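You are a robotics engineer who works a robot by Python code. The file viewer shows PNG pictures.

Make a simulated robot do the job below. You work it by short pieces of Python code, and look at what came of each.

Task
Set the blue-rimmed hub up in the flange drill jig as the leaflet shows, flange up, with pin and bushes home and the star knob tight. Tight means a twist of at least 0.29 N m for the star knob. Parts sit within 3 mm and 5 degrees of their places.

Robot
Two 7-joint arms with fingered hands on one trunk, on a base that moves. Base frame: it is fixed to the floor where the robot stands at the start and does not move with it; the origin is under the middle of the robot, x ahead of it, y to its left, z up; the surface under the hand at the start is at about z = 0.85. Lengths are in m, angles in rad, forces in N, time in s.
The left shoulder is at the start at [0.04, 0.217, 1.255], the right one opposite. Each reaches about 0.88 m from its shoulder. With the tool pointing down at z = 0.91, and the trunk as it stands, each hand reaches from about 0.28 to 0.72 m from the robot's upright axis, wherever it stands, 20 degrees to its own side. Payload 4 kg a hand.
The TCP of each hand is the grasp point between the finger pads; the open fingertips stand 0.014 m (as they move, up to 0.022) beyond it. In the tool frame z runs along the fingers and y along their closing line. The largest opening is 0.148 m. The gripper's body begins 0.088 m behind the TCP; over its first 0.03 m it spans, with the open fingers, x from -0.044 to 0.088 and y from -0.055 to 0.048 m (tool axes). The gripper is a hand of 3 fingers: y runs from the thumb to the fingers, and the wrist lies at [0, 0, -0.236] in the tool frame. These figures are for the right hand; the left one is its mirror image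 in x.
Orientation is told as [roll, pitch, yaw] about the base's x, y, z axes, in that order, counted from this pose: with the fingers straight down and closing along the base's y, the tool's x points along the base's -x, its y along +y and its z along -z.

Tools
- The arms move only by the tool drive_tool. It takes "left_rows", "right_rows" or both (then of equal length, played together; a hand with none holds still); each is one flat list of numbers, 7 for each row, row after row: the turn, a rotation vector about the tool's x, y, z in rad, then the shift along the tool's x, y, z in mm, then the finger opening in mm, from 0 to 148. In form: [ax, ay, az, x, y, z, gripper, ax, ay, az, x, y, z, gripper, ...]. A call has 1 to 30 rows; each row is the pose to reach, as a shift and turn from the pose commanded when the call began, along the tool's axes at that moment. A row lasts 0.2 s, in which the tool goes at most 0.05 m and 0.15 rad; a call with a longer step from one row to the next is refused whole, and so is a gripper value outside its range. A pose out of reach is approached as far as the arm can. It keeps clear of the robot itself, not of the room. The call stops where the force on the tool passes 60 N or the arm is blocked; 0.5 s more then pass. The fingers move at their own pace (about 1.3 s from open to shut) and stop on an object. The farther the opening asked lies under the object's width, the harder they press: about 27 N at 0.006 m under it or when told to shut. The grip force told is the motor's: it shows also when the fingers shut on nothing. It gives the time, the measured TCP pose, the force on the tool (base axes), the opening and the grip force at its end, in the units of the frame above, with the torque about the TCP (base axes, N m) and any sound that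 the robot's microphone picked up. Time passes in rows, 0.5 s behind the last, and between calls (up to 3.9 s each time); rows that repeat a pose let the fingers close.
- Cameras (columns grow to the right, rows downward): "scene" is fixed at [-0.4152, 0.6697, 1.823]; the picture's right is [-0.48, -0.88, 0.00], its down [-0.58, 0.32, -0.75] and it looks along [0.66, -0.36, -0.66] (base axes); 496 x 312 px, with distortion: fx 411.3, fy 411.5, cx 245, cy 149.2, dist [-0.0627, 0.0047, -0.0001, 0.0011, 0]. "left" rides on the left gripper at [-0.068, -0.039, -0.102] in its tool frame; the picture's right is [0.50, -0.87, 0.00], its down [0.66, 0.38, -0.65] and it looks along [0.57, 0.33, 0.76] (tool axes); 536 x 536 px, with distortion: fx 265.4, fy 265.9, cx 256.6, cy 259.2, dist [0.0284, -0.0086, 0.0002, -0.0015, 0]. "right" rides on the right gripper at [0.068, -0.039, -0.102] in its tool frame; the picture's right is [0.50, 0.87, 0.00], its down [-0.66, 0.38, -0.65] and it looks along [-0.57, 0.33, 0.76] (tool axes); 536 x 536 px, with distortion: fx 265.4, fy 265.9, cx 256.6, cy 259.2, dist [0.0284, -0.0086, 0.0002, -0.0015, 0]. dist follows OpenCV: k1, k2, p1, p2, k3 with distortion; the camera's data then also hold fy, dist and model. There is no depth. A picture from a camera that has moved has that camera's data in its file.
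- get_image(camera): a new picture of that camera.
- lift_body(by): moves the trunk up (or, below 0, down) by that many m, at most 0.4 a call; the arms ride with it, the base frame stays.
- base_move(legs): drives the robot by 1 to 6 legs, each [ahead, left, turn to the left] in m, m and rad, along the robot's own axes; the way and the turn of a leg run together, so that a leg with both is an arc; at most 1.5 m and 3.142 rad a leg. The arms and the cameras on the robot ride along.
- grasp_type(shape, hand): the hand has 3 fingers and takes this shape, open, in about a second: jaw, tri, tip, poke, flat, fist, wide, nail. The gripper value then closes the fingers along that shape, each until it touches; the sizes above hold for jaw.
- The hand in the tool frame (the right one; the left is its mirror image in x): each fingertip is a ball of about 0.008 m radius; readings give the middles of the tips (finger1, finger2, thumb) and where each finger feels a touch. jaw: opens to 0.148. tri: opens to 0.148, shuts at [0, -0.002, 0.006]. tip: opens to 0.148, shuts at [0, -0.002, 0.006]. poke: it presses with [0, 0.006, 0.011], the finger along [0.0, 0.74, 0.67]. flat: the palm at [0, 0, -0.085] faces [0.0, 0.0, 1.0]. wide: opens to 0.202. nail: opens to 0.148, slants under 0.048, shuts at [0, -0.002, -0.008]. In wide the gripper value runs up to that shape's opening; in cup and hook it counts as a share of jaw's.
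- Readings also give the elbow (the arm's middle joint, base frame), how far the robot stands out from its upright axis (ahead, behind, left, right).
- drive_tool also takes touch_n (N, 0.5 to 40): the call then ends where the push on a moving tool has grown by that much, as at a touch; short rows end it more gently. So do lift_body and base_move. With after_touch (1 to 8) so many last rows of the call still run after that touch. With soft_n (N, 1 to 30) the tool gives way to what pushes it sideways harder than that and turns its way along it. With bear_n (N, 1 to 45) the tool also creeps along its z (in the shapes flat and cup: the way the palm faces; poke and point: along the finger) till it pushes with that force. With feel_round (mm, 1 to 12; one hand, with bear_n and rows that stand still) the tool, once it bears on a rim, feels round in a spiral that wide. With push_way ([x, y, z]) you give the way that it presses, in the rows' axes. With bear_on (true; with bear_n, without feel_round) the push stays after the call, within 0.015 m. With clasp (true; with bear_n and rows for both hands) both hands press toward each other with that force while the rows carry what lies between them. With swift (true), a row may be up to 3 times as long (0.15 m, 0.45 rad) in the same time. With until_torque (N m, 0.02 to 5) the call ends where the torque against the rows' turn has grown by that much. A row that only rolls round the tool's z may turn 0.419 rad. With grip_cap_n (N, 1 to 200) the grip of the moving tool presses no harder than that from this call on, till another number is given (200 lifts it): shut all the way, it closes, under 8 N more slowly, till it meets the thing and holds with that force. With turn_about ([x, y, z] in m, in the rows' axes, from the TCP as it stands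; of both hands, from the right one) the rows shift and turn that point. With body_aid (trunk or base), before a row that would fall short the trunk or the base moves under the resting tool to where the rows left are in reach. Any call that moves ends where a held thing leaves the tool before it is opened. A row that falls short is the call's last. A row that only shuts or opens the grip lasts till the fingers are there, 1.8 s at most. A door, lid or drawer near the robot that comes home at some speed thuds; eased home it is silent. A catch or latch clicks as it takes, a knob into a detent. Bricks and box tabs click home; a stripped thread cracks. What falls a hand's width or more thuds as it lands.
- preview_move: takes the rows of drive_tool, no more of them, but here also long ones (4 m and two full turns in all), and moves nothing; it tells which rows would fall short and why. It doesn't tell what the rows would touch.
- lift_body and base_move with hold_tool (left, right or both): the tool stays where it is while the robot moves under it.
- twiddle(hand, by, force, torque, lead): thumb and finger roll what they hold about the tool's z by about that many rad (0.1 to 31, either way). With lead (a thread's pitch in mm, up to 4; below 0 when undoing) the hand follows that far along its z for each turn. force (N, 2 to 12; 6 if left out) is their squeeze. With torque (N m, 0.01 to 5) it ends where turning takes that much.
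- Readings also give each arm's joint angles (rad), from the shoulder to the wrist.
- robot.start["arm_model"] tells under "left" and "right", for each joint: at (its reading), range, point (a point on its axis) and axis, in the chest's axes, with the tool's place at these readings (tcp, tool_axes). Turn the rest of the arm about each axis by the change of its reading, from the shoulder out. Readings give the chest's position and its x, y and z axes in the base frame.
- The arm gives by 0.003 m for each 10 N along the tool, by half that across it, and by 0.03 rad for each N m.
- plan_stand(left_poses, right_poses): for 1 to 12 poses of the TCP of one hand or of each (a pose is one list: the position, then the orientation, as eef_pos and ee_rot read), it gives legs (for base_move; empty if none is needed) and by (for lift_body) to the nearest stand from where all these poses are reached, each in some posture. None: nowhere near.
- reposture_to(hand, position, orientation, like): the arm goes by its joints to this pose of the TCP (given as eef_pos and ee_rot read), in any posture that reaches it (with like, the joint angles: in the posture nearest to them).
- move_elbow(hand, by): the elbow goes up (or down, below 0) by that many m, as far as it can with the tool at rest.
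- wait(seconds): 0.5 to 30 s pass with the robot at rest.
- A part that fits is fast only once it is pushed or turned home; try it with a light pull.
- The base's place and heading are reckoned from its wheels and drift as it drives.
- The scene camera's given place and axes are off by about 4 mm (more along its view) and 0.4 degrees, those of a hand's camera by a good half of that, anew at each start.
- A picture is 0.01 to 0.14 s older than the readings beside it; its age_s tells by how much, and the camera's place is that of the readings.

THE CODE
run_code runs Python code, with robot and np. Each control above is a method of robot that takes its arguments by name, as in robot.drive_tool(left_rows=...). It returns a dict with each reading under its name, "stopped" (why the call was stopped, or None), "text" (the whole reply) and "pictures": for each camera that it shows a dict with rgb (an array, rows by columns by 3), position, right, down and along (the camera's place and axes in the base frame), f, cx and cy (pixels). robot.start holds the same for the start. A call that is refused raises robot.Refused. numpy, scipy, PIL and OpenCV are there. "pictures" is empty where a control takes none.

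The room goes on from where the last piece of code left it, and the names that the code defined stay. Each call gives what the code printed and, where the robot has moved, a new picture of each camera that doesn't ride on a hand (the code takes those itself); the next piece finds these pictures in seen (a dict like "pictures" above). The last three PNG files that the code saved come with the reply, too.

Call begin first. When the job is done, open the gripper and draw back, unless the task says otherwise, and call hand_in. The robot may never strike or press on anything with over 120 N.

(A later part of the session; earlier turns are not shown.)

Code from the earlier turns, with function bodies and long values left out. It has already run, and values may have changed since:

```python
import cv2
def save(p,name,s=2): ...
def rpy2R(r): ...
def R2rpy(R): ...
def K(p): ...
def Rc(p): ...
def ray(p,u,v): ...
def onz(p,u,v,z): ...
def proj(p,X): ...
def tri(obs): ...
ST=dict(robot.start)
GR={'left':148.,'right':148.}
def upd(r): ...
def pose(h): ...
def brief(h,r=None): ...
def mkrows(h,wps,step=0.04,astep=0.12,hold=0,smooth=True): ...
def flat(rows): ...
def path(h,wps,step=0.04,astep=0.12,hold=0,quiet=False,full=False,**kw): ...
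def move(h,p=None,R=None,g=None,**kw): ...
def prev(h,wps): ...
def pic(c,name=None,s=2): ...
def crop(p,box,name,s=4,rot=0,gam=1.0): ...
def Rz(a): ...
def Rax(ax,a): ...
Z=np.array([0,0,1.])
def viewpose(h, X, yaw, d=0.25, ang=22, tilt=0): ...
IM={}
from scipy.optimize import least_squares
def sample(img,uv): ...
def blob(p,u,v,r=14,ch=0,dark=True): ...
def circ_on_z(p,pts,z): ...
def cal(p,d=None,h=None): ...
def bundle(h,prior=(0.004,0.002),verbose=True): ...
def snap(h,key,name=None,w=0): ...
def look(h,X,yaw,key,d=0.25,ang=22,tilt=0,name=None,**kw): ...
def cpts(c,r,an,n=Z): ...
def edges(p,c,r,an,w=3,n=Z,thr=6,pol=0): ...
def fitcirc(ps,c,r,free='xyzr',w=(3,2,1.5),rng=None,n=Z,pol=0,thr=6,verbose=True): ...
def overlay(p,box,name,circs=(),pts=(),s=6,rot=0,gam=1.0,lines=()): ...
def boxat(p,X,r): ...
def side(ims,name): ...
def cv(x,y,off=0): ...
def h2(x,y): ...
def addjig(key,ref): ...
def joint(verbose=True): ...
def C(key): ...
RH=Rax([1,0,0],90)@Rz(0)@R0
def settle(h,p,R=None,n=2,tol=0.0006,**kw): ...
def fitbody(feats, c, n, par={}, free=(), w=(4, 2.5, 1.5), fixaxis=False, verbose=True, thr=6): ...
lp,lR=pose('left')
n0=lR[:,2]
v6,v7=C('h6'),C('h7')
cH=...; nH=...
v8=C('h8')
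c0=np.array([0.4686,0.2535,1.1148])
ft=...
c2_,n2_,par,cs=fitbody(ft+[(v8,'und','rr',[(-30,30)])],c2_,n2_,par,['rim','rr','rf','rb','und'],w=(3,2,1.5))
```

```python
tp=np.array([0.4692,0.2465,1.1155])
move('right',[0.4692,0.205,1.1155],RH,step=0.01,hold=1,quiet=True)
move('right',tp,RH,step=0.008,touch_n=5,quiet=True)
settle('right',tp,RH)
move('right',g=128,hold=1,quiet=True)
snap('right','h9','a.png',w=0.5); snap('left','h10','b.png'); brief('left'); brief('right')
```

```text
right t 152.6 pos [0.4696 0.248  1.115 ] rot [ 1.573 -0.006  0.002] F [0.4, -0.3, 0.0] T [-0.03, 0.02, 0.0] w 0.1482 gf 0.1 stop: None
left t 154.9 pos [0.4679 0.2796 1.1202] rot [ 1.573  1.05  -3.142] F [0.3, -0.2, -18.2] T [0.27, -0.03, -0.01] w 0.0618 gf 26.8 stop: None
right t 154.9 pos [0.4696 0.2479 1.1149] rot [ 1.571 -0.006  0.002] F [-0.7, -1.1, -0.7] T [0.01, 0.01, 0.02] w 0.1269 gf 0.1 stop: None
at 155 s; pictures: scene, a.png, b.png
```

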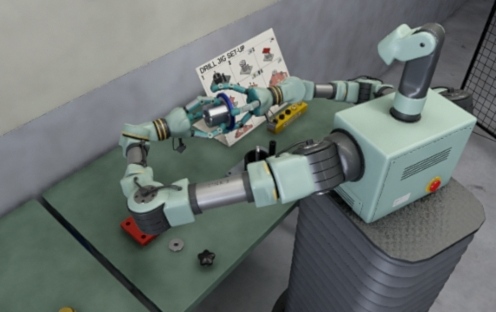

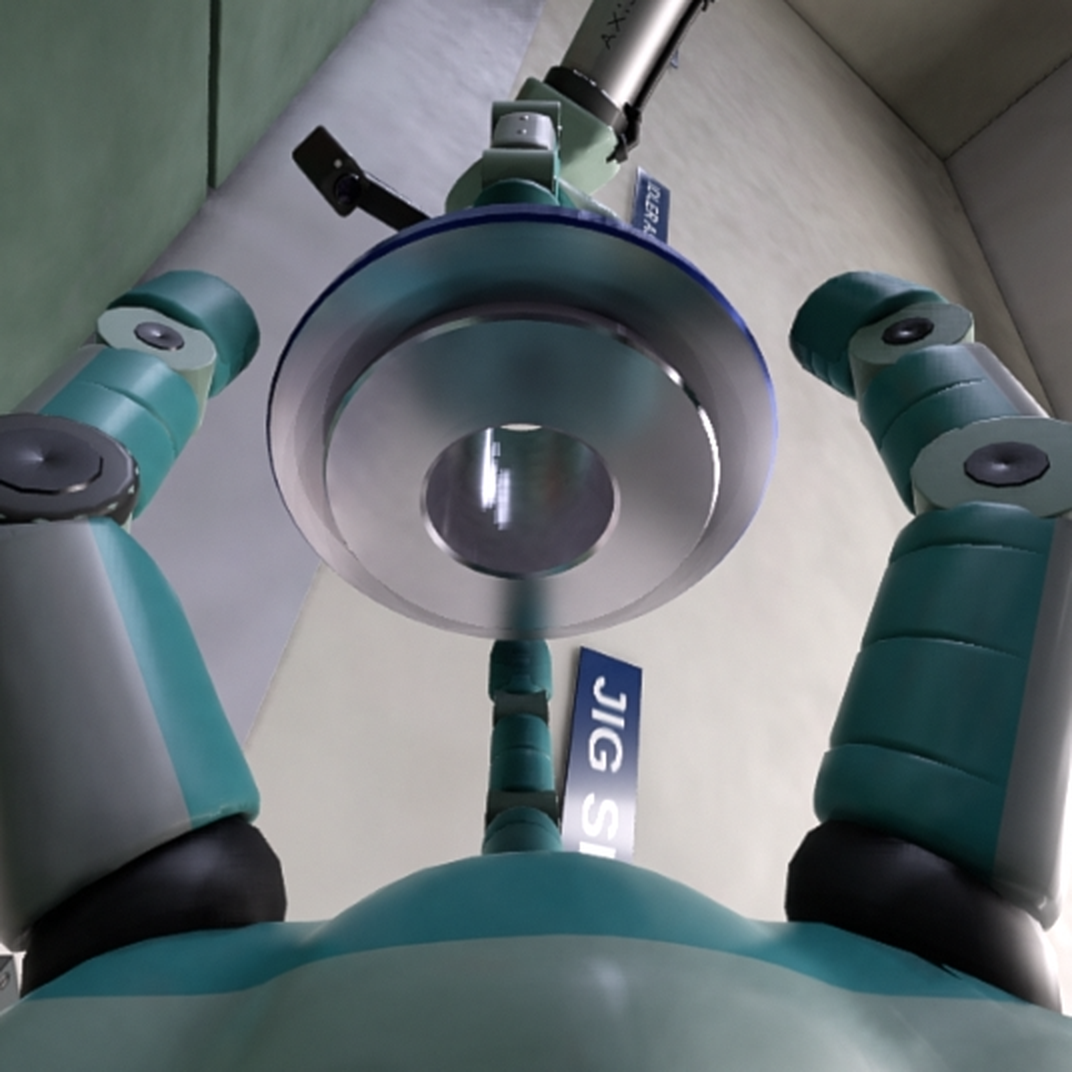

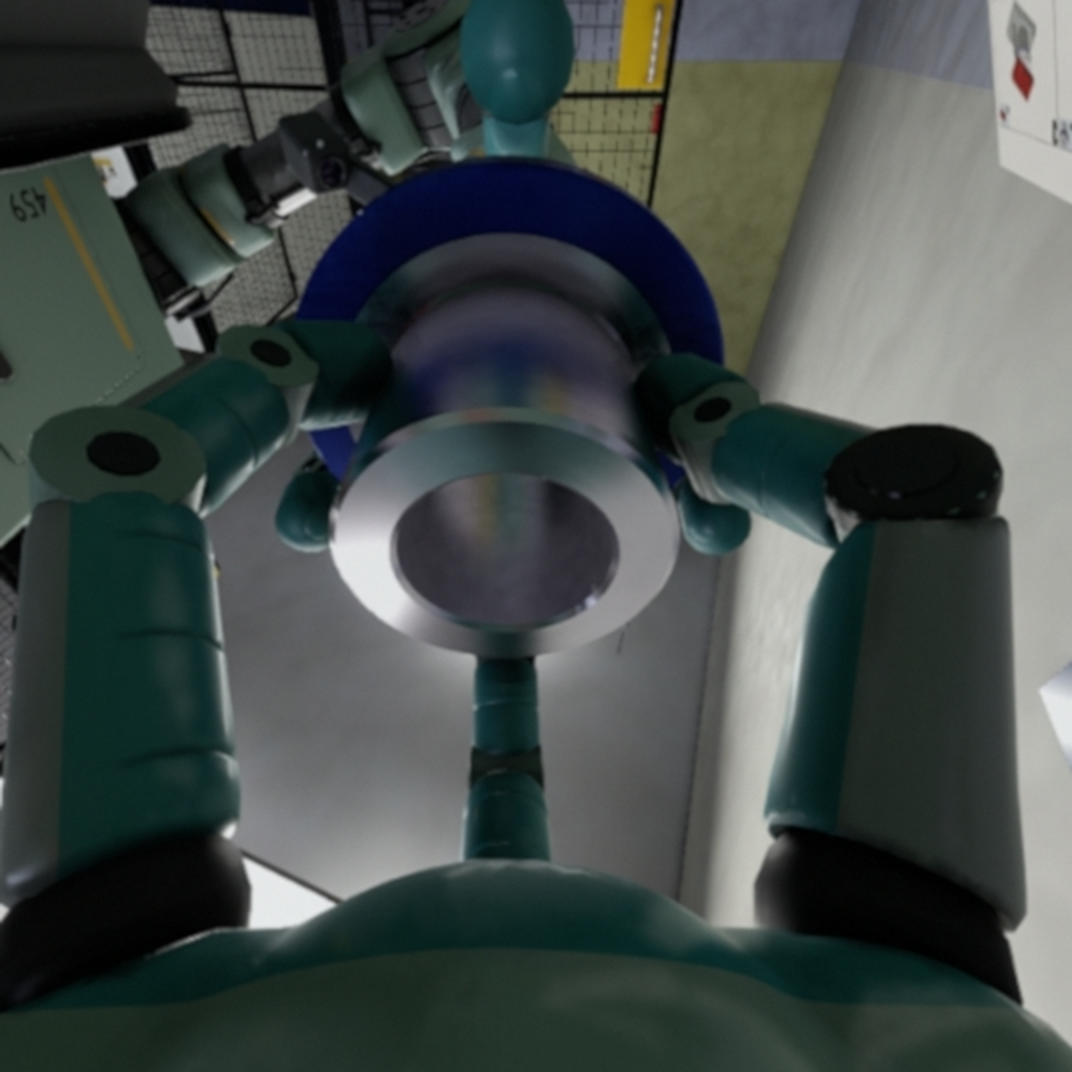

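```python
move('right',g=120,quiet=True)
r=move('right',g=98,hold=3,full=True)
snap('right','h9','a.png'); snap('left','h10','b.png')
```

```text
time_s: 157.8
left_eef_pos: [0.4681, 0.279, 1.12]
left_ee_rot: [1.563, 1.051, 3.135]
left_ft_force: [0.9, -3.1, -17.9]
left_mean force: [0.93, -1.41, -17.47]
left_torque: [0.44, -0.01, 0.01]
left_width: 0.0615
left_gripper_force: 26.9
left_shape: jaw
left_fingertips: [[-0.0375, 0.0145, 0.0051], [0.0277, 0.0169, 0.0054], [0.0005, -0.0398, 0.0054]]
left_touch: [[-0.0339, 0.0123, 0.0048], [0.0239, 0.015, 0.0054], [0.0004, -0.0346, 0.0056]]
left_joint angles: [0.932, 1.265, -1.0, 1.587, -0.632, 1.548, 0.017]
left_elbow: [0.1891, 0.5565, 1.1448]
right_eef_pos: [0.4695, 0.2485, 1.1152]
right_ee_rot: [1.569, -0.003, 0.003]
right_ft_force: [-0.8, 1.6, -0.3]
right_mean force: [-1.06, 1.3, 0.03]
right_torque: [-0.1, 0.04, 0.03]
right_width: 0.1017
right_gripper_force: 17.5
right_shape: jaw
right_fingertips: [[0.0511, 0.0287, 0.0062], [-0.0499, 0.028, 0.0059], [0.0001, -0.0632, 0.0061]]
right_touch: [[0.0486, 0.0264, 0.0022], [-0.0463, 0.0264, 0.0015], [0.0005, -0.0584, 0.0023]]
right_joint angles: [1.129, 0.19, -1.285, 1.752, -1.585, 0.325, 2.595]
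right_elbow: [0.3999, -0.2546, 1.0604]
right joints allow a turn about the tool's z of: [3.142, -5.585]
trunk travel left (down, up): [-0.38, 0.126]
robot x, y, heading: [0.0299, 0.0012, 0.001]
stands out: [0.514, 0.276, 0.627, 0.314]
chest position: [0.0369, 0.0034, 1.2078]
chest axes: [[1.0, 0.0001, -0.0057], [-0.0001, 1.0, -0.003], [0.0057, 0.003, 1.0]]
at 158 s; pictures: scene, a.png, b.png
```

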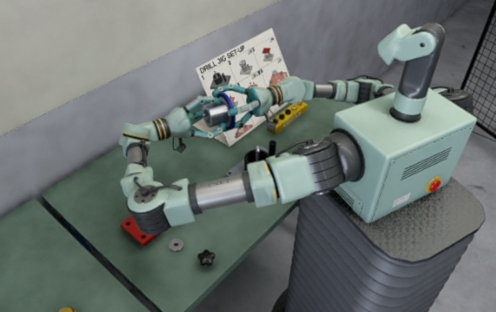

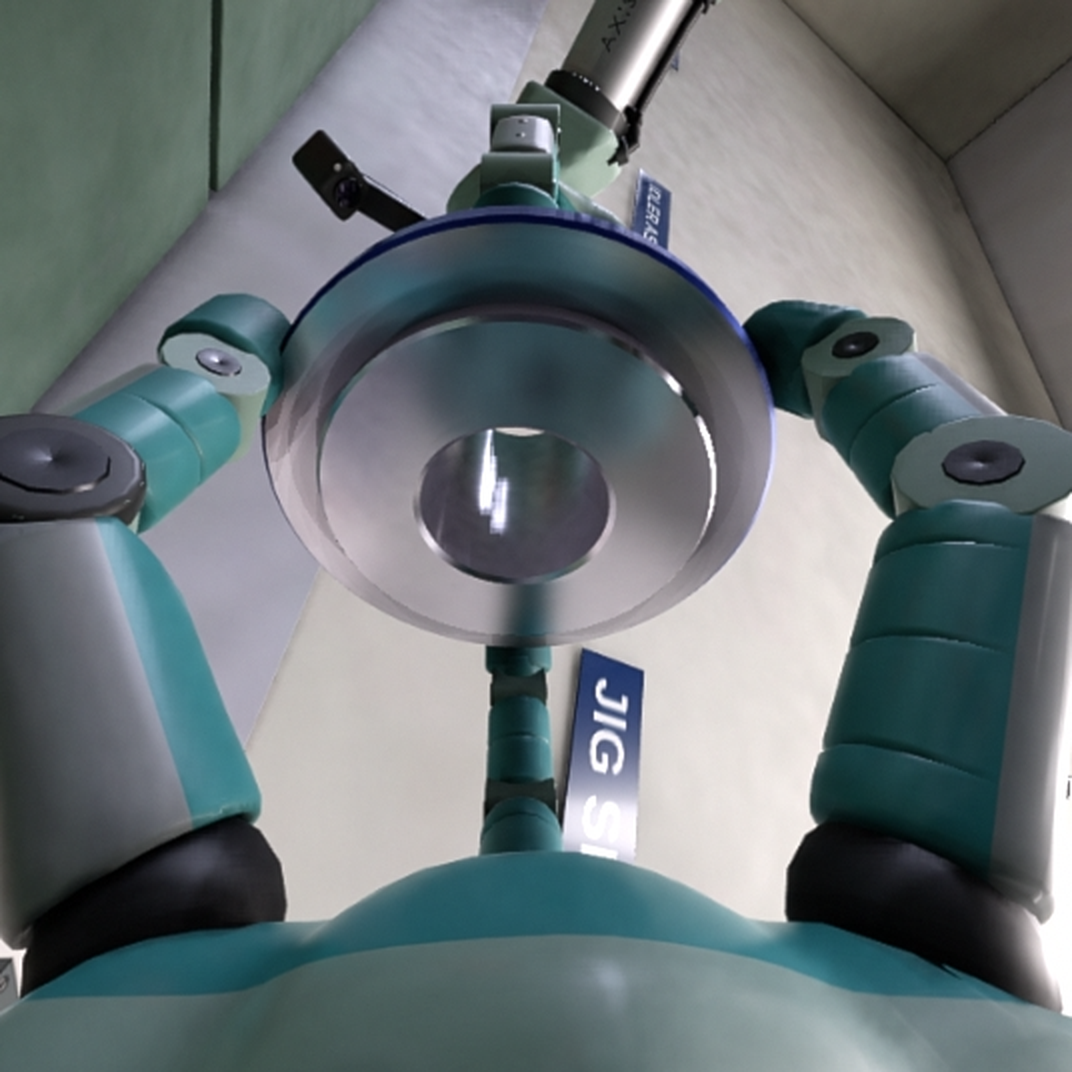

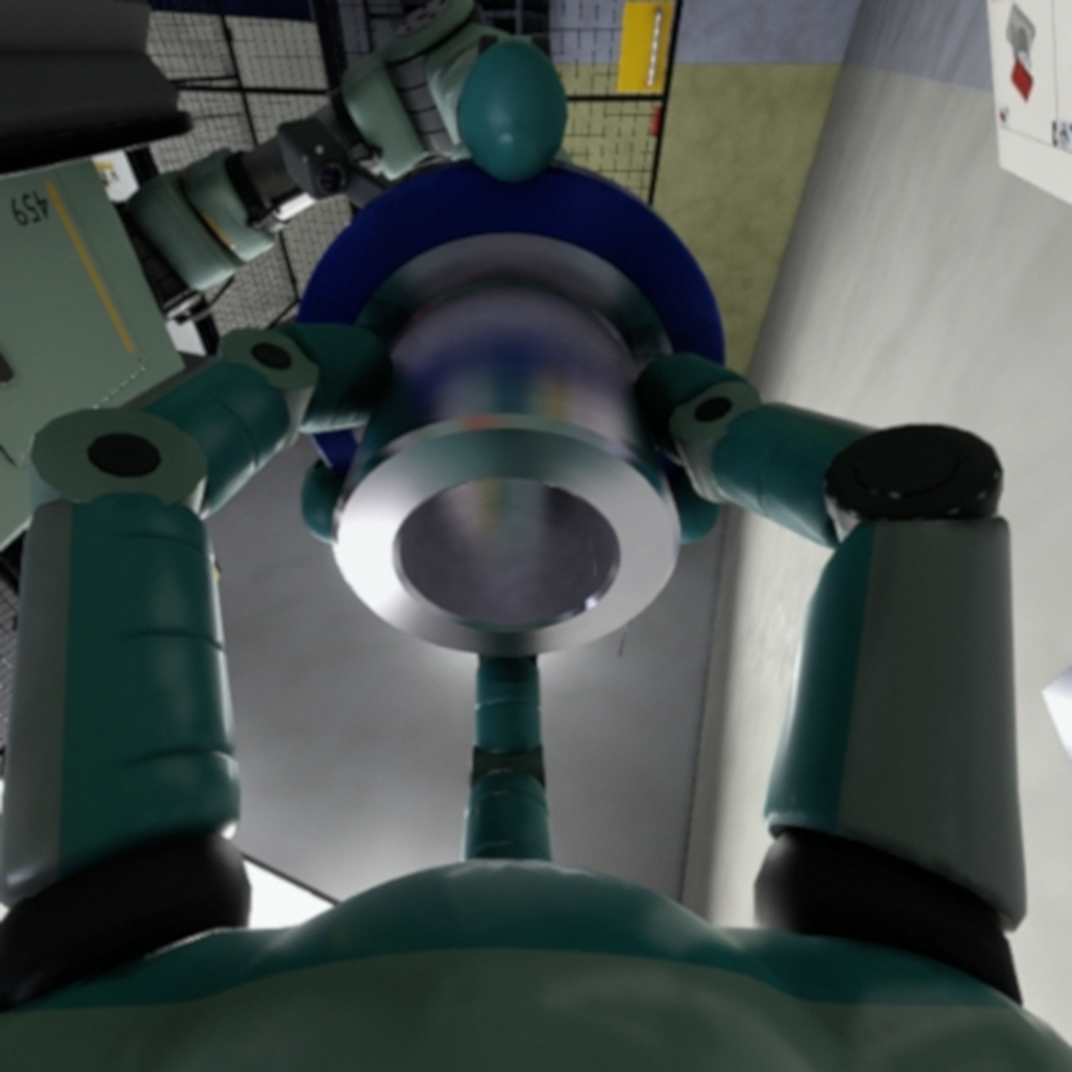

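```python
move('right',g=88,hold=2); print(ST['right_fingertips'],ST.get('right_touch'))
move('left',g=66,hold=2); brief('right')
move('left',g=80,hold=3); brief('right'); print(ST['right_fingertips'],ST.get('right_touch'),ST['text'][-900:])
snap('right','h9','a.png',w=1); snap('left','h10','b.png'); brief('right'); print(ST['right_fingertips'],ST.get('right_touch'))
```

```text
right t 158.7 pos [0.4697 0.247  1.1157] rot [ 1.568 -0.009  0.004] F [-1.7, 2.5, 0.3] T [-0.17, -0.02, 0.04] w 0.101 gf 27.0 stop: None
[[0.0524, 0.0273, 0.0057], [-0.05, 0.0275, 0.0063], [0.0001, -0.0632, 0.0061]] [[0.0492, 0.0272, 0.0013], [-0.0466, 0.0261, 0.0007], [0.0006, -0.0603, 0.0011]]
left t 160.5 pos [0.4678 0.2784 1.1188] rot [1.571 1.054 3.139] F [0.2, 0.5, 0.3] T [0.06, 0.02, 0.02] w 0.0657 gf 3.5 stop: stopped in row 3 (right hand): the held thing left the tool; the commanded pose is now the measured one
right t 160.5 pos [0.4689 0.2463 1.1108] rot [ 1.572 -0.007  0.003] F [0.1, -0.9, -8.6] T [-0.02, -0.04, -0.01] w 0.0842 gf 26.3 stop: stopped in row 3 (right hand): the held thing left the tool; the commanded pose is now the measured one
left t 162.0 pos [0.4684 0.2859 1.1132] rot [1.537 1.051 3.114] F [-1.1, 5.7, -7.8] T [-0.15, -0.13, -0.09] w 0.0873 gf 0.0 stop: stopped in row 2 (right hand): the held thing left the tool; the commanded pose is now the measured one
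right t 162.0 pos [0.4722 0.2419 1.1147] rot [ 1.559 -0.016 -0.001] F [2.0, -6.2, -3.2] T [-0.25, -0.07, 0.0] w 0.046 gf 25.4 stop: stopped in row 2 (right hand): the held thing left the tool; the commanded pose is now the measured one
[[0.0102, 0.0045, -0.0034], [-0.0091, 0.0052, -0.0039], [0.0003, -0.0254, 0.0011]] [None, None, [0.0031, -0.0238, 0.0073]] , 1.1147]
right_ee_rot: [1.559, -0.016, -0.001]
right_ft_force: [2.0, -6.2, -3.2]
right_mean force: [0.1, -2.86, -11.11]
right_torque: [-0.25, -0.07, 0.0]
right_width: 0.046
right_gripper_force: 25.4
right_shape: jaw
right_fingertips: [[0.0102, 0.0045, -0.0034], [-0.0091, 0.0052, -0.0039], [0.0003, -0.0254, 0.0011]]
right_touch: [-, -, [0.0031, -0.0238, 0.0073]]
right_joint angles: [1.134, 0.206, -1.288, 1.759, -1.585, 0.332, 2.587]
right_elbow: [0.4026, -0.2642, 1.0637]
left joints allow a turn about the tool's z of: [3.316, -3.142]
trunk travel left (down, up): [-0.379, 0.126]
robot x, y, heading: [0.0299, 0.0012, 0.001]
stands out: [0.513, 0.276, 0.627, 0.32]
chest position: [0.0368, 0.0036, 1.2078]
chest axes: [[1.0, 0.0001, -0.0056], [-0.0001, 1.0, -0.0032], [0.0056, 0.0032, 1.0]]
stopped in row 2 (right hand): the held thing left the tool; the commanded pose is now the measured one
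right t 163.3 pos [0.4716 0.244  1.1135] rot [ 1.566 -0.014 -0.001] F [0.1, -3.9, -0.8] T [-0.27, -0.01, 0.04] w 0.0933 gf 0.0 stop: None
[[0.0455, 0.0263, 0.006], [-0.0452, 0.0261, 0.0063], [0.0, -0.0607, 0.0035]] [None, None, [0.0022, -0.0656, 0.0118]]
at 163 s; pictures: scene, a.png, b.png
```

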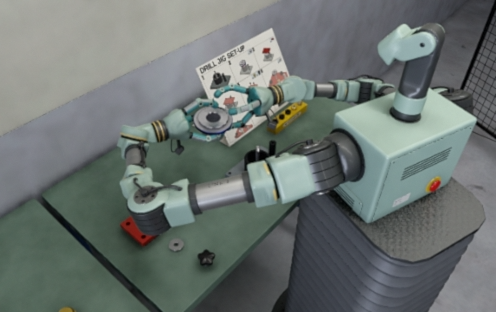

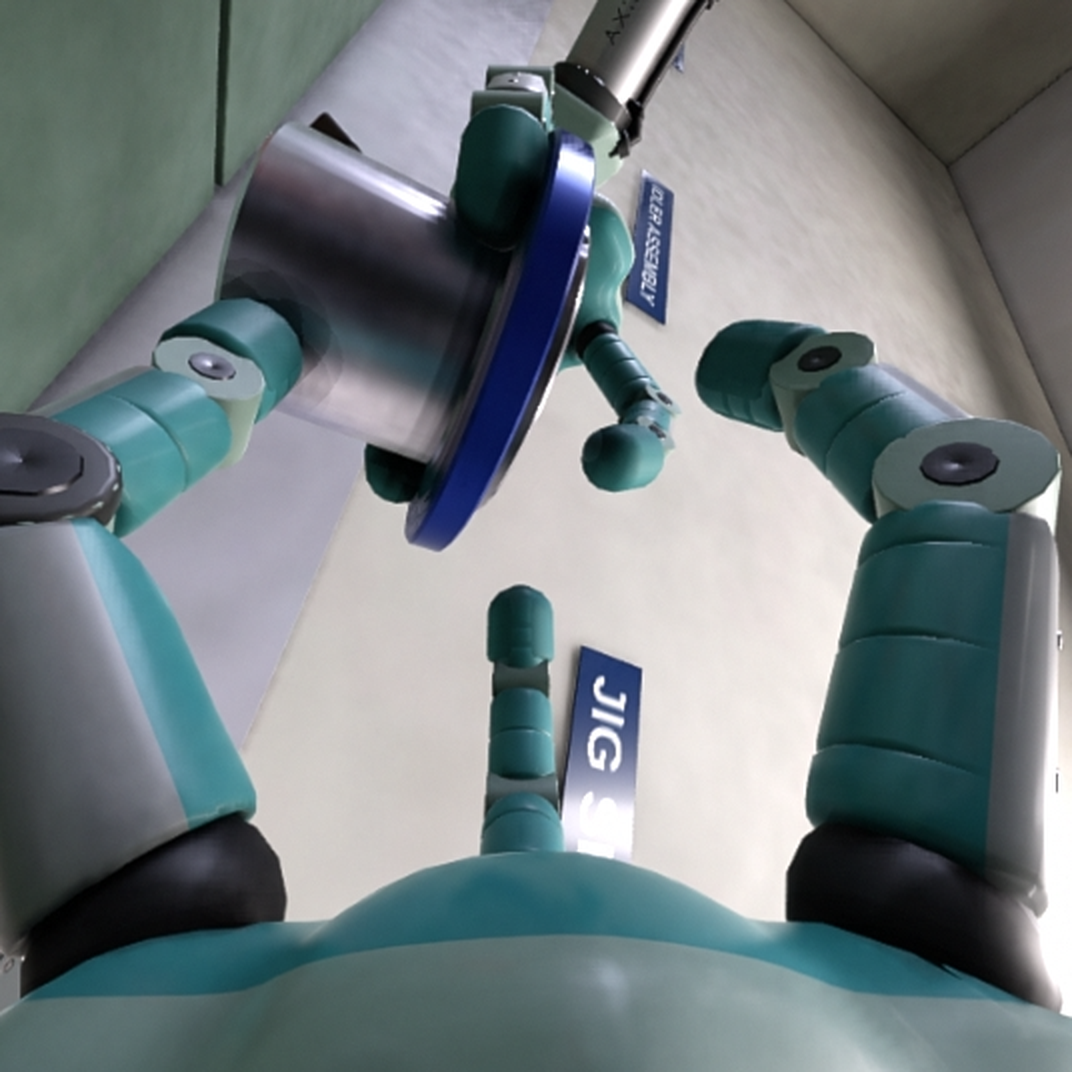

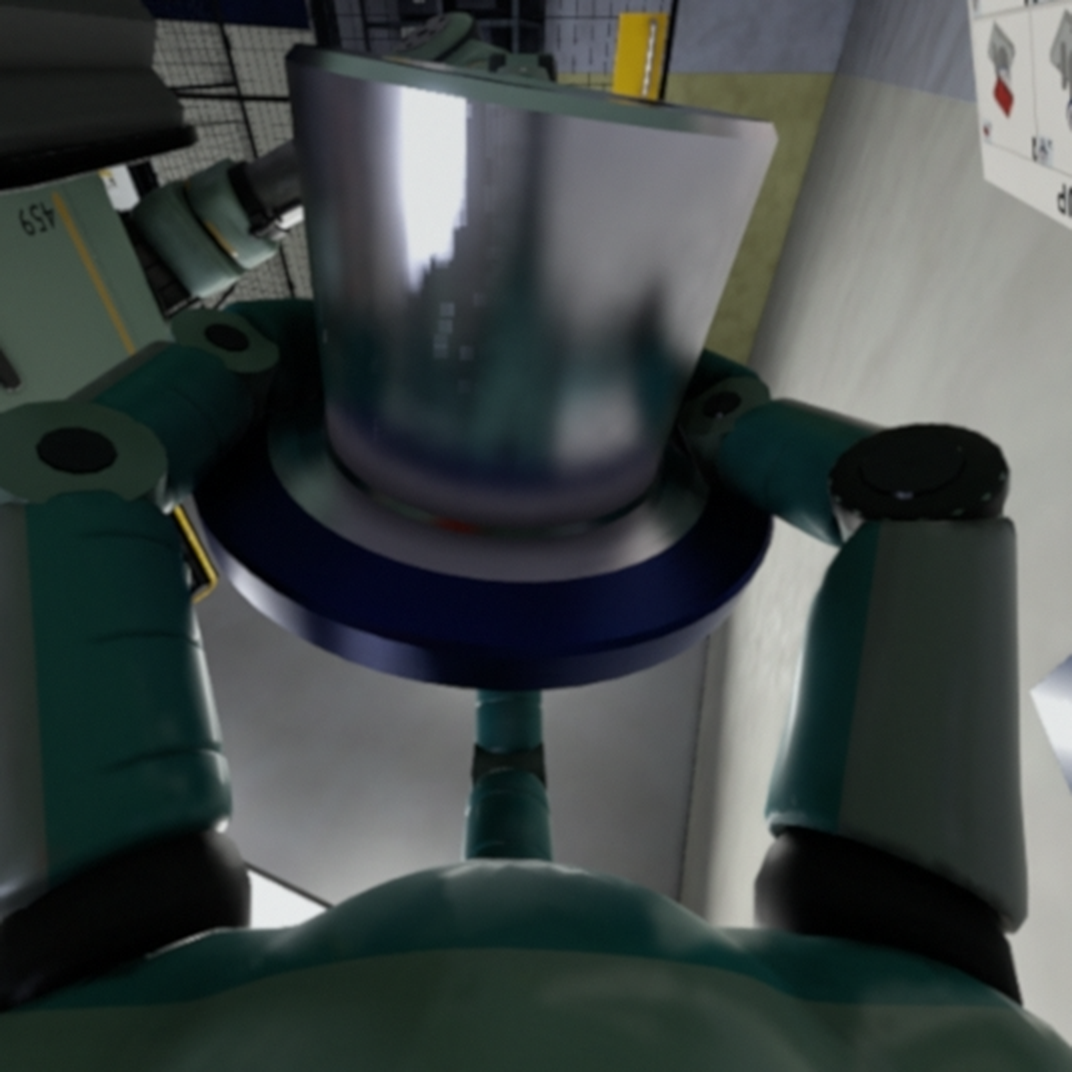

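```python
print(ST['text'])
def tipsw(h):
    p,R=pose(h); return np.array(ST[h+'_fingertips'])@R.T+p
def touchw(h):
    p,R=pose(h); return [None if t is None else R@np.array(t)+p for t in (ST.get(h+'_touch') or [])]
for h in ['left','right']: print(h,tipsw(h),touchw(h))
v9,v10=C('h9'),C('h10')
crop(seen['scene'],(160,80,280,160),'c.png',10)
# manual outline points
def rays(v,pts): return [ray(v,x/2-.25,y/2-.25) for x,y in pts]
und10=[(197,497),(215,545),(300,610),(400,642),(520,655),(620,640),(700,606),(760,548),(772,515)]
top10=[(240,600),(320,650),(420,680),(520,688),(620,670),(700,626)]
bor10=[(268,440),(300,505),(400,562),(520,580),(620,562),(700,503)]
end10=[(305,62),(400,83),(520,108),(640,128),(760,141)]
top9=[(594,160),(590,230),(570,310),(535,400),(490,490),(450,543)]
und9=[(556,150),(545,205),(520,275),(488,355),(450,440),(412,510)]
def circ_res(v,pts,c,n,r):
    uv=proj(v,cpts(c,r,np.linspace(0,2*np.pi,1440),n))
    return [np.linalg.norm(uv-[x/2-.25,y/2-.25],axis=1).min() for x,y in pts]
def f(x):
    c=x[:3]; n=np.array([x[3],x[4],1]); n/=np.linalg.norm(n)
    return np.r_[circ_res(v10,und10,c,n,.057),circ_res(v10,top10,c+n*.01,n,.057),circ_res(v10,bor10,c,n,.045),circ_res(v10,end10,c-n*.053,n,.034),circ_res(v9,top9,c+n*.01,n,.057),circ_res(v9,und9,c,n,.057)]
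s=least_squares(f,[0.468,0.29,1.105,0,0,],x_scale=[1e-3]*3+[.02]*2,diff_step=None,loss='soft_l1')
cH=s.x[:3]; nH=np.array([s.x[3],s.x[4],1]); nH/=np.linalg.norm(nH); print(cH,nH,s.fun.round(1))
def hubc(c,n): return [np.r_[c,.057,n],np.r_[c+n*.01,.057,n],np.r_[c-n*.053,.034,n],np.r_[c,.034,n],np.r_[c+n*.016,.043,n]]
overlay(v9,(0,0,536,400),'a.png',hubc(cH,nH),list(tipsw('left'))+list(tipsw('right')),s=2.5)
overlay(v10,(0,0,536,400),'b.png',hubc(cH,nH),list(tipsw('left'))+list(tipsw('right')),s=2.5,gam=0.6)
```

```text
time_s: 163.3
left_eef_pos: [0.4681, 0.2846, 1.1135]
left_ee_rot: [1.549, 1.048, 3.125]
left_ft_force: [0.3, 3.7, -9.7]
left_mean force: [-0.63, 3.69, -11.93]
left_torque: [0.14, 0.01, 0.01]
left_width: 0.0676
left_gripper_force: 1.8
left_shape: jaw
left_fingertips: [[-0.0455, 0.0192, 0.0047], [0.0271, 0.0155, 0.005], [-0.0003, -0.0418, 0.0057]]
left_touch: [[-0.0414, 0.0197, 0.0054], -, [0.0029, -0.0398, 0.0047]]
left_joint angles: [0.927, 1.269, -1.004, 1.571, -0.642, 1.564, 0.003]
left_elbow: [0.1866, 0.5573, 1.1436]
right_eef_pos: [0.4716, 0.244, 1.1135]
right_ee_rot: [1.566, -0.014, -0.001]
right_ft_force: [0.1, -3.9, -0.8]
right_mean force: [0.94, -3.97, 0.34]
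right_torque: [-0.27, -0.01, 0.04]
right_width: 0.0933
right_gripper_force: 0.0
right_shape: jaw
right_fingertips: [[0.0455, 0.0263, 0.006], [-0.0452, 0.0261, 0.0063], [0.0, -0.0607, 0.0035]]
right_touch: [-, -, [0.0022, -0.0656, 0.0118]]
right_joint angles: [1.131, 0.201, -1.285, 1.758, -1.581, 0.328, 2.583]
right_elbow: [0.4038, -0.2625, 1.0596]
trunk travel left (down, up): [-0.379, 0.126]
robot x, y, heading: [0.0299, 0.0012, 0.001]
stands out: [0.514, 0.276, 0.627, 0.318]
chest position: [0.0369, 0.0035, 1.2078]
chest axes: [[1.0, 0.0001, -0.0057], [-0.0001, 1.0, -0.0031], [0.0057, 0.0031, 1.0]]
left [[0.4288 0.2801 1.0836]
 [0.4682 0.2793 1.1447]
 [0.5042 0.2792 1.0923]] [array([0.4304, 0.2794, 1.0874]), None, array([0.504 , 0.2802, 1.0961])]
right [[0.4257 0.2502 1.1391]
 [0.5164 0.2504 1.1402]
 [0.4725 0.2472 1.0528]] [None, None, array([0.4703, 0.2555, 1.0478])]
[0.466  0.2896 1.093 ] [-0.114   0.0275  0.9931] [4.7 1.9 5.2 5.  5.3 3.1 0.4 0.6 0.3 0.5 0.7 1.1 0.6 1.6 3.1 4.9 2.9 0.5 1.3 0.4 1.1 4.  0.3 2.2 0.5 0.1 2.9 0.8 2.4 1.9 1.  0.9 0.6 1.4 0.7 2.8 4.8
 3.7]
at 163 s; pictures: c.png, a.png, b.png
```

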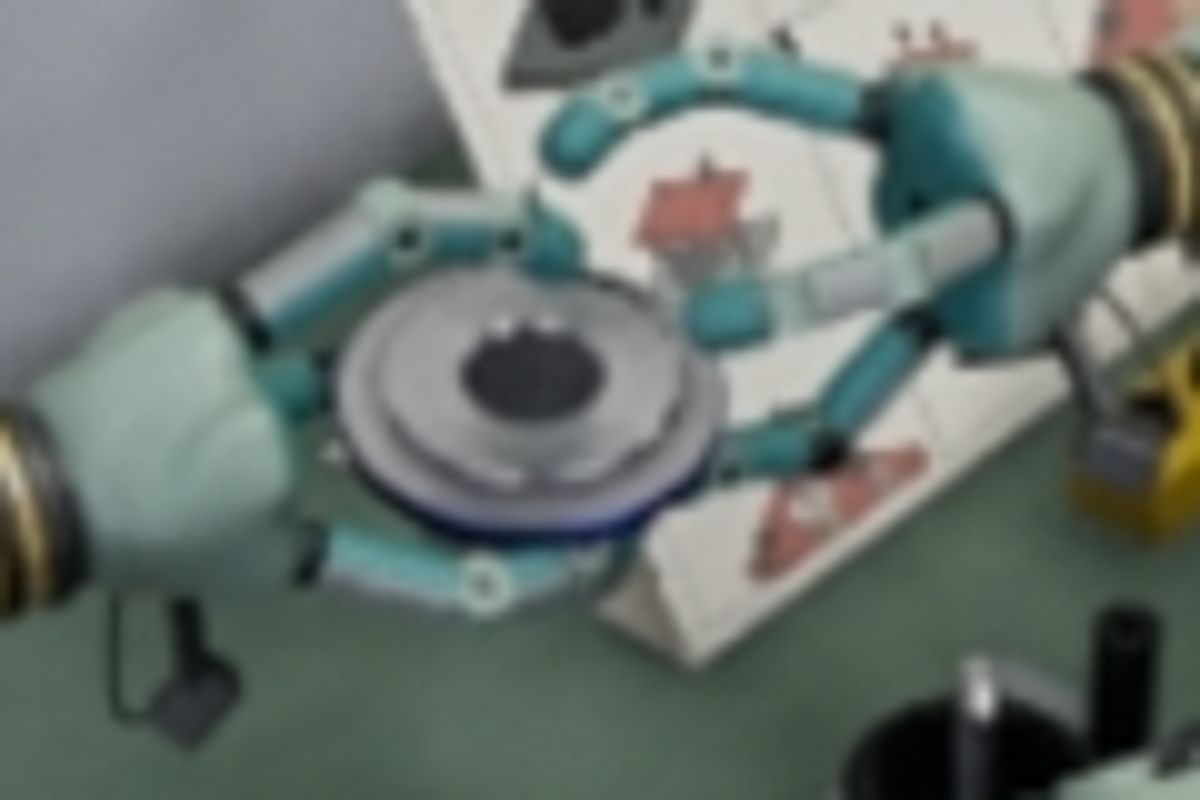

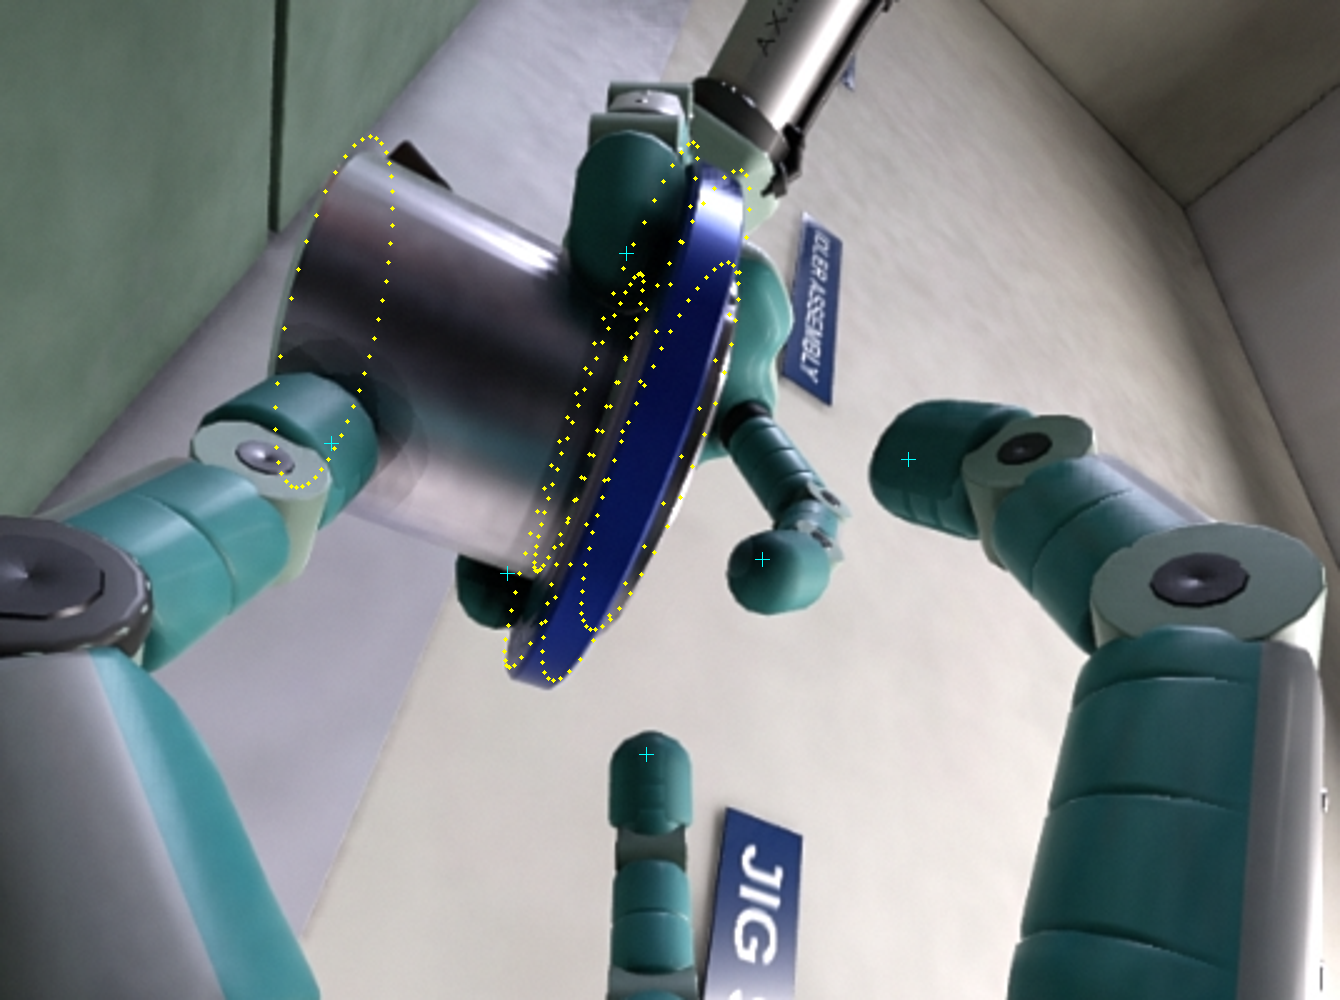

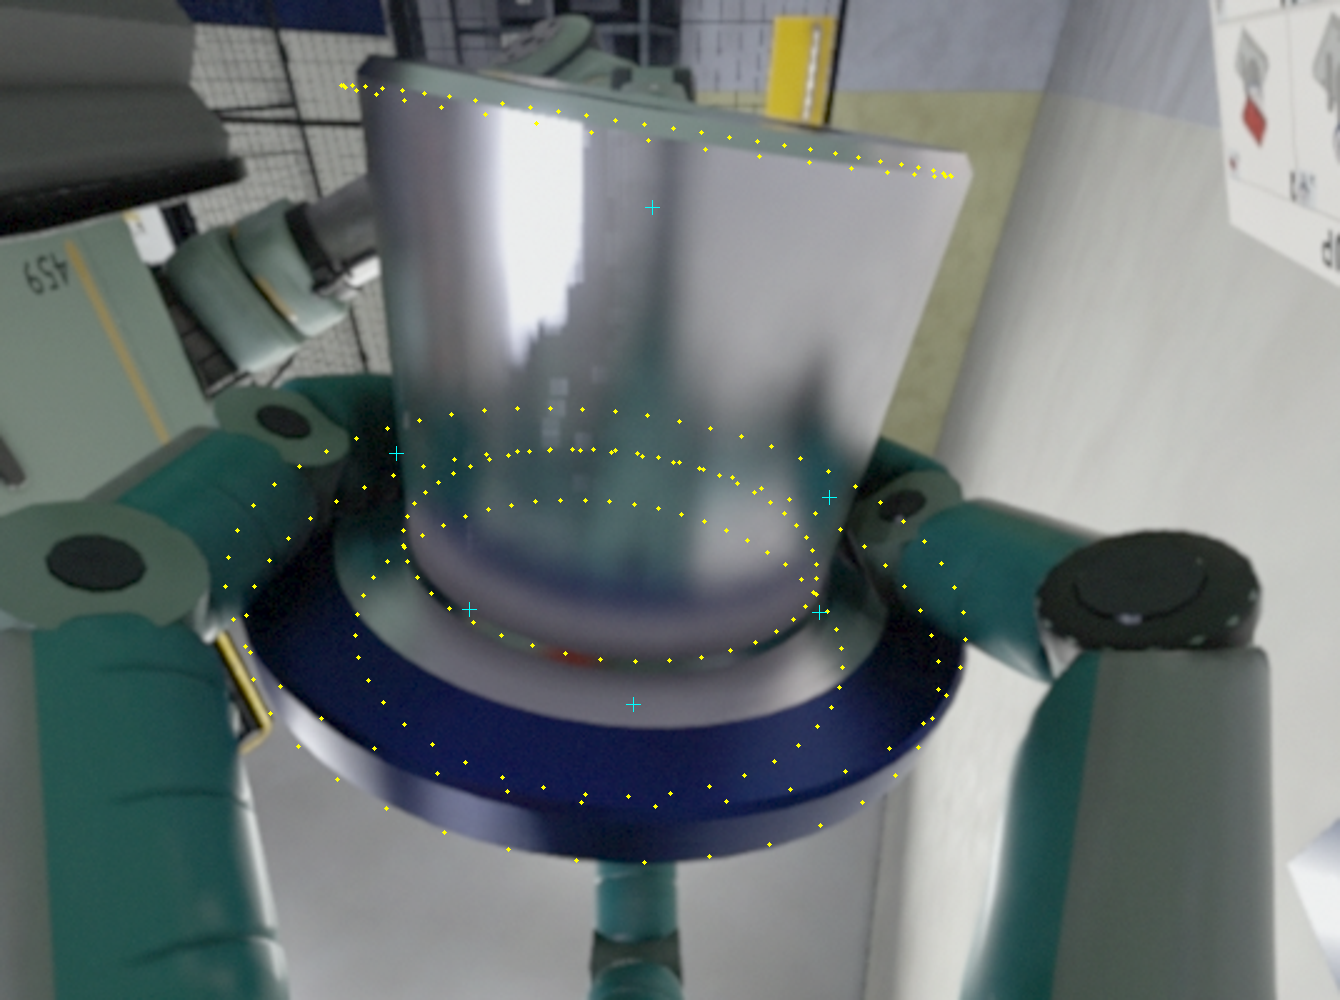

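```python
def st2():
    for h in ['left','right']:
        brief(h); print('   meanF',ST.get(h+'_mean force'),'tips',ST[h+'_fingertips'],'touch',ST.get(h+'_touch'))
def upd(r):
    for k in ['left_touch','right_touch','left_mean force','right_mean force']: ST.pop(k,None)
    for k,v in r.items():
        if k!='pictures': ST[k]=v
    return r
upd(robot.wait(seconds=0.5)); st2()
snap('right','h11'); snap('left','h12')
side([overlay(IM['h11'],(0,0,536,400),None,s=1.6),overlay(IM['h12'],(0,0,536,400),None,s=1.6,gam=0.6)],'a.png')
```

```text
left t 163.8 pos [0.4688 0.2843 1.1147] rot [1.547 1.049 3.124] F [0.1, 6.3, -10.3] T [0.17, -0.01, -0.01] w 0.0701 gf 1.1 stop: None
   meanF [-0.37, 4.69, -10.15] tips [[-0.0467, 0.0188, 0.0048], [0.031, 0.0183, 0.0053], [0.0004, -0.0429, 0.0058]] touch [[-0.043, 0.0198, 0.0049], None, [0.0041, -0.0395, 0.0059]]
right t 163.8 pos [0.4703 0.2445 1.1145] rot [ 1.562 -0.011  0.   ] F [0.7, -5.3, -2.9] T [-0.33, -0.03, -0.01] w 0.0865 gf 0.0 stop: None
   meanF [0.22, -4.77, -2.03] tips [[0.0455, 0.0263, 0.006], [-0.0452, 0.0261, 0.0063], [0.0, -0.0517, 0.0055]] touch [None, None, [0.0024, -0.0552, 0.014]]
at 164 s; pictures: scene, a.png
```

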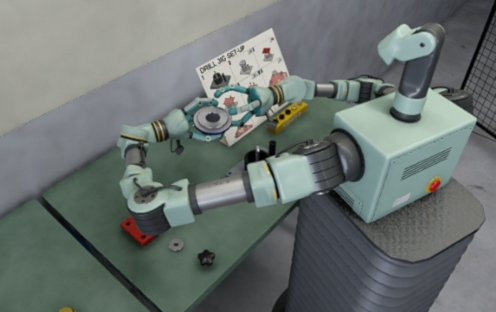

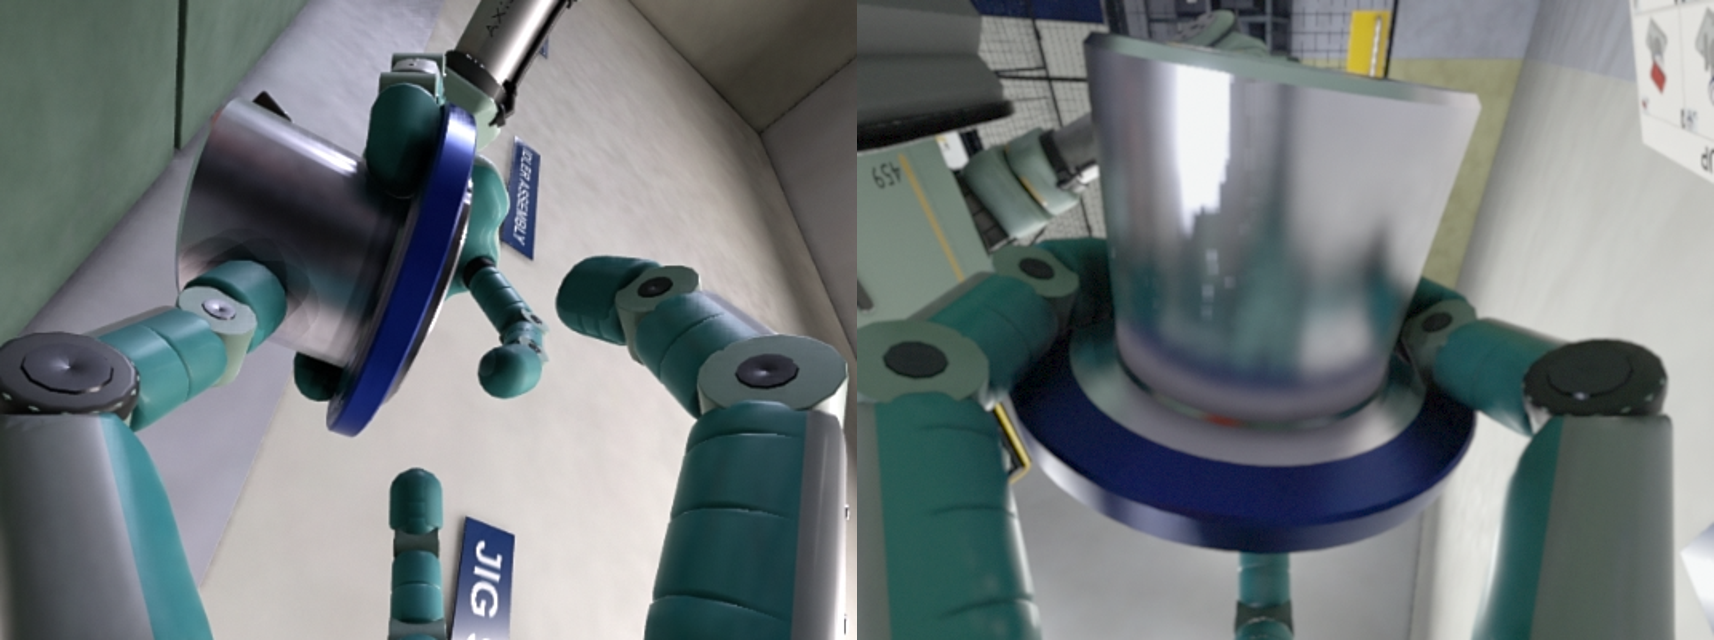

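```python
def both(key):
    snap('right',key+'r'); snap('left',key+'l')
    side([overlay(IM[key+'r'],(0,0,536,400),None,s=1.6),overlay(IM[key+'l'],(0,0,536,400),None,s=1.6,gam=0.6)],'a.png')
r=upd(robot.drive_tool(left_rows=[0,0,0,0,0,0,45]*1,grip_cap_n=14)); GR['left']=45
st2(); both('h13')
```

```text
left t 164.8 pos [0.4702 0.2849 1.113 ] rot [1.542 1.053 3.124] F [0.5, 4.7, -12.8] T [0.15, -0.09, 0.02] w 0.062 gf 14.0 stop: None
   meanF [0.16, 5.31, -10.65] tips [[-0.0445, 0.0211, 0.0051], [0.0141, 0.0079, -0.0002], [0.0002, -0.0386, 0.0053]] touch [[-0.0405, 0.0194, 0.0034], None, [0.0008, -0.0361, 0.0049]]
right t 164.8 pos [0.4702 0.2441 1.1159] rot [ 1.563 -0.011  0.002] F [-0.3, -3.5, 0.6] T [-0.24, 0.04, 0.03] w 0.085 gf 0.1 stop: None
   meanF [-0.37, -5.08, -0.73] tips [[0.0455, 0.0263, 0.006], [-0.0452, 0.0261, 0.0063], [0.0004, -0.0484, 0.0058]] touch [None, None, [0.0026, -0.0531, 0.0137]]
at 165 s; pictures: scene, a.png
```

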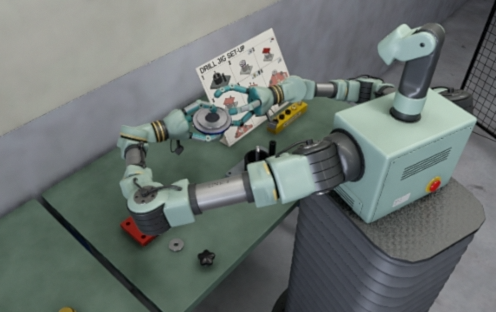

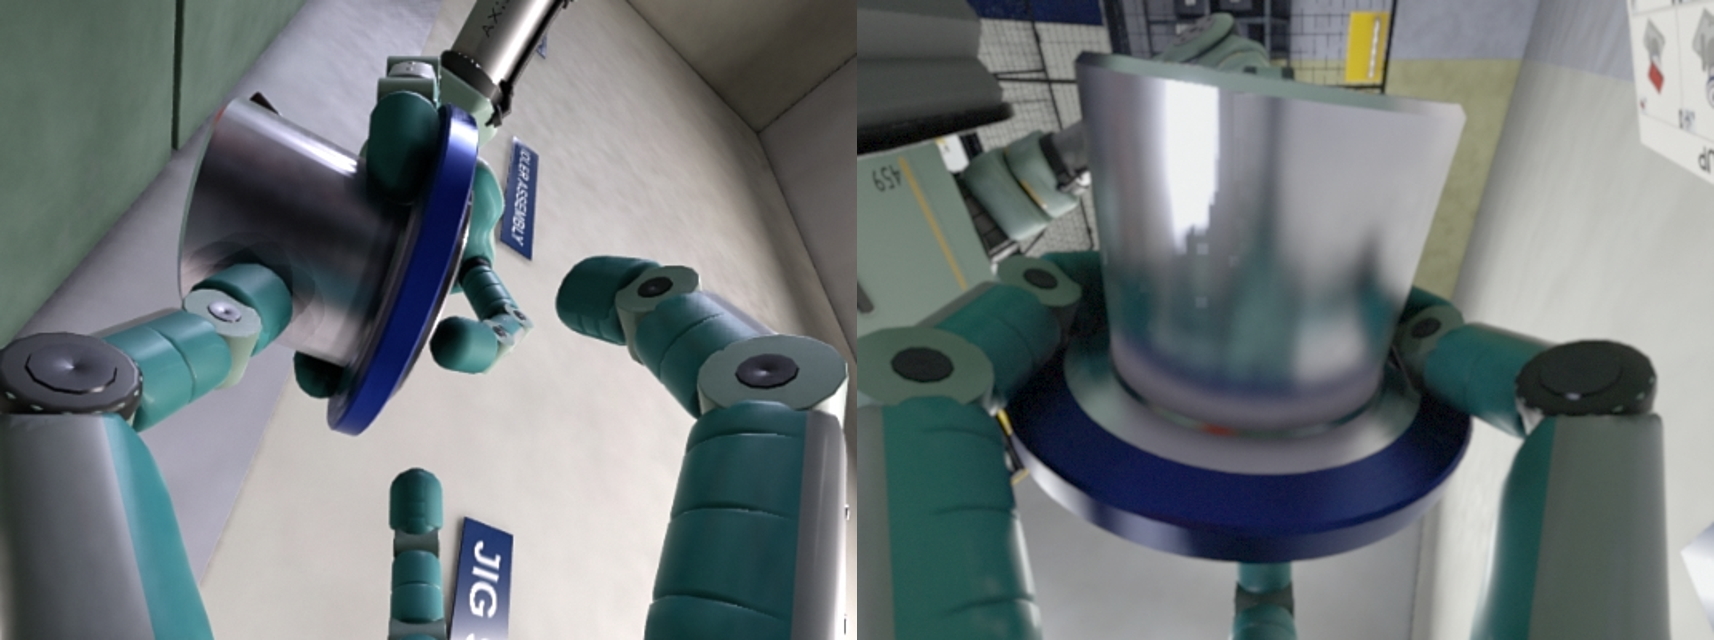

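```python
vt=cal(IM['t']); o0=np.array([0.4511,0.1009,1.0899])
for az in [210,330]:
    e=np.array([np.cos(np.radians(az)),np.sin(np.radians(az)),0]); nn=np.cross(Z,e)
    sg=np.sign((vt['position']-o0)@nn)
    for nm,off,pp in [('116',0,[(140,340,0),(177,370,1),(236,393,1),(320,378,0)]),('68',520,[(676,297,0),(704,338,1),(754,380,1),(840,376,0)]),('20',1040,[(1215,253,0),(1235,296,1),(1278,351,1),(1360,374,0)])]:
        out=[]
        for x,y,cap in pp:
            o,d=ray(vt,130+(x-off)/2,y/2); t=((o0+nn*sg*0.007*cap-o)@nn)/(d@nn); X=o+d*t-o0; out.append((round(X@e,4),round(X[2],4)))
        print(az,nm,np.array(out).tolist())
for h in ['left','right']: print(h,tipsw(h),touchw(h))
overlay(C('h13r'),(60,20,360,320),'a.png',s=4)
overlay(C('h13l'),(60,10,460,410),'b.png',s=3,gam=0.5)
```

```text
210 116 [[-0.1158, -0.0058], [-0.1169, 0.0252], [-0.108, 0.0694], [-0.0573, 0.1087]]
210 68 [[-0.0679, -0.008], [-0.081, 0.018], [-0.0953, 0.0619], [-0.0556, 0.1076]]
210 20 [[-0.0281, -0.0084], [-0.0417, 0.0112], [-0.0658, 0.0513], [-0.0539, 0.1064]]
330 116 [[0.067, -0.0073], [0.0723, 0.0155], [0.0685, 0.0492], [0.038, 0.0916]]
330 68 [[0.0439, -0.0086], [0.0561, 0.012], [0.0629, 0.0451], [0.037, 0.091]]
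330 20 [[0.0201, -0.0087], [0.0349, 0.0085], [0.0484, 0.0405], [0.036, 0.0905]]
left [[0.4299 0.2799 1.0847]
 [0.4703 0.2849 1.1292]
 [0.5039 0.2801 1.094 ]] [array([0.4333, 0.2816, 1.0874]), None, array([0.502 , 0.2805, 1.0958])]
right [[0.4244 0.2502 1.1417]
 [0.5151 0.2507 1.1424]
 [0.4703 0.2495 1.0675]] [None, None, array([0.4682, 0.2574, 1.0627])]
at 165 s; pictures: a.png, b.png
```

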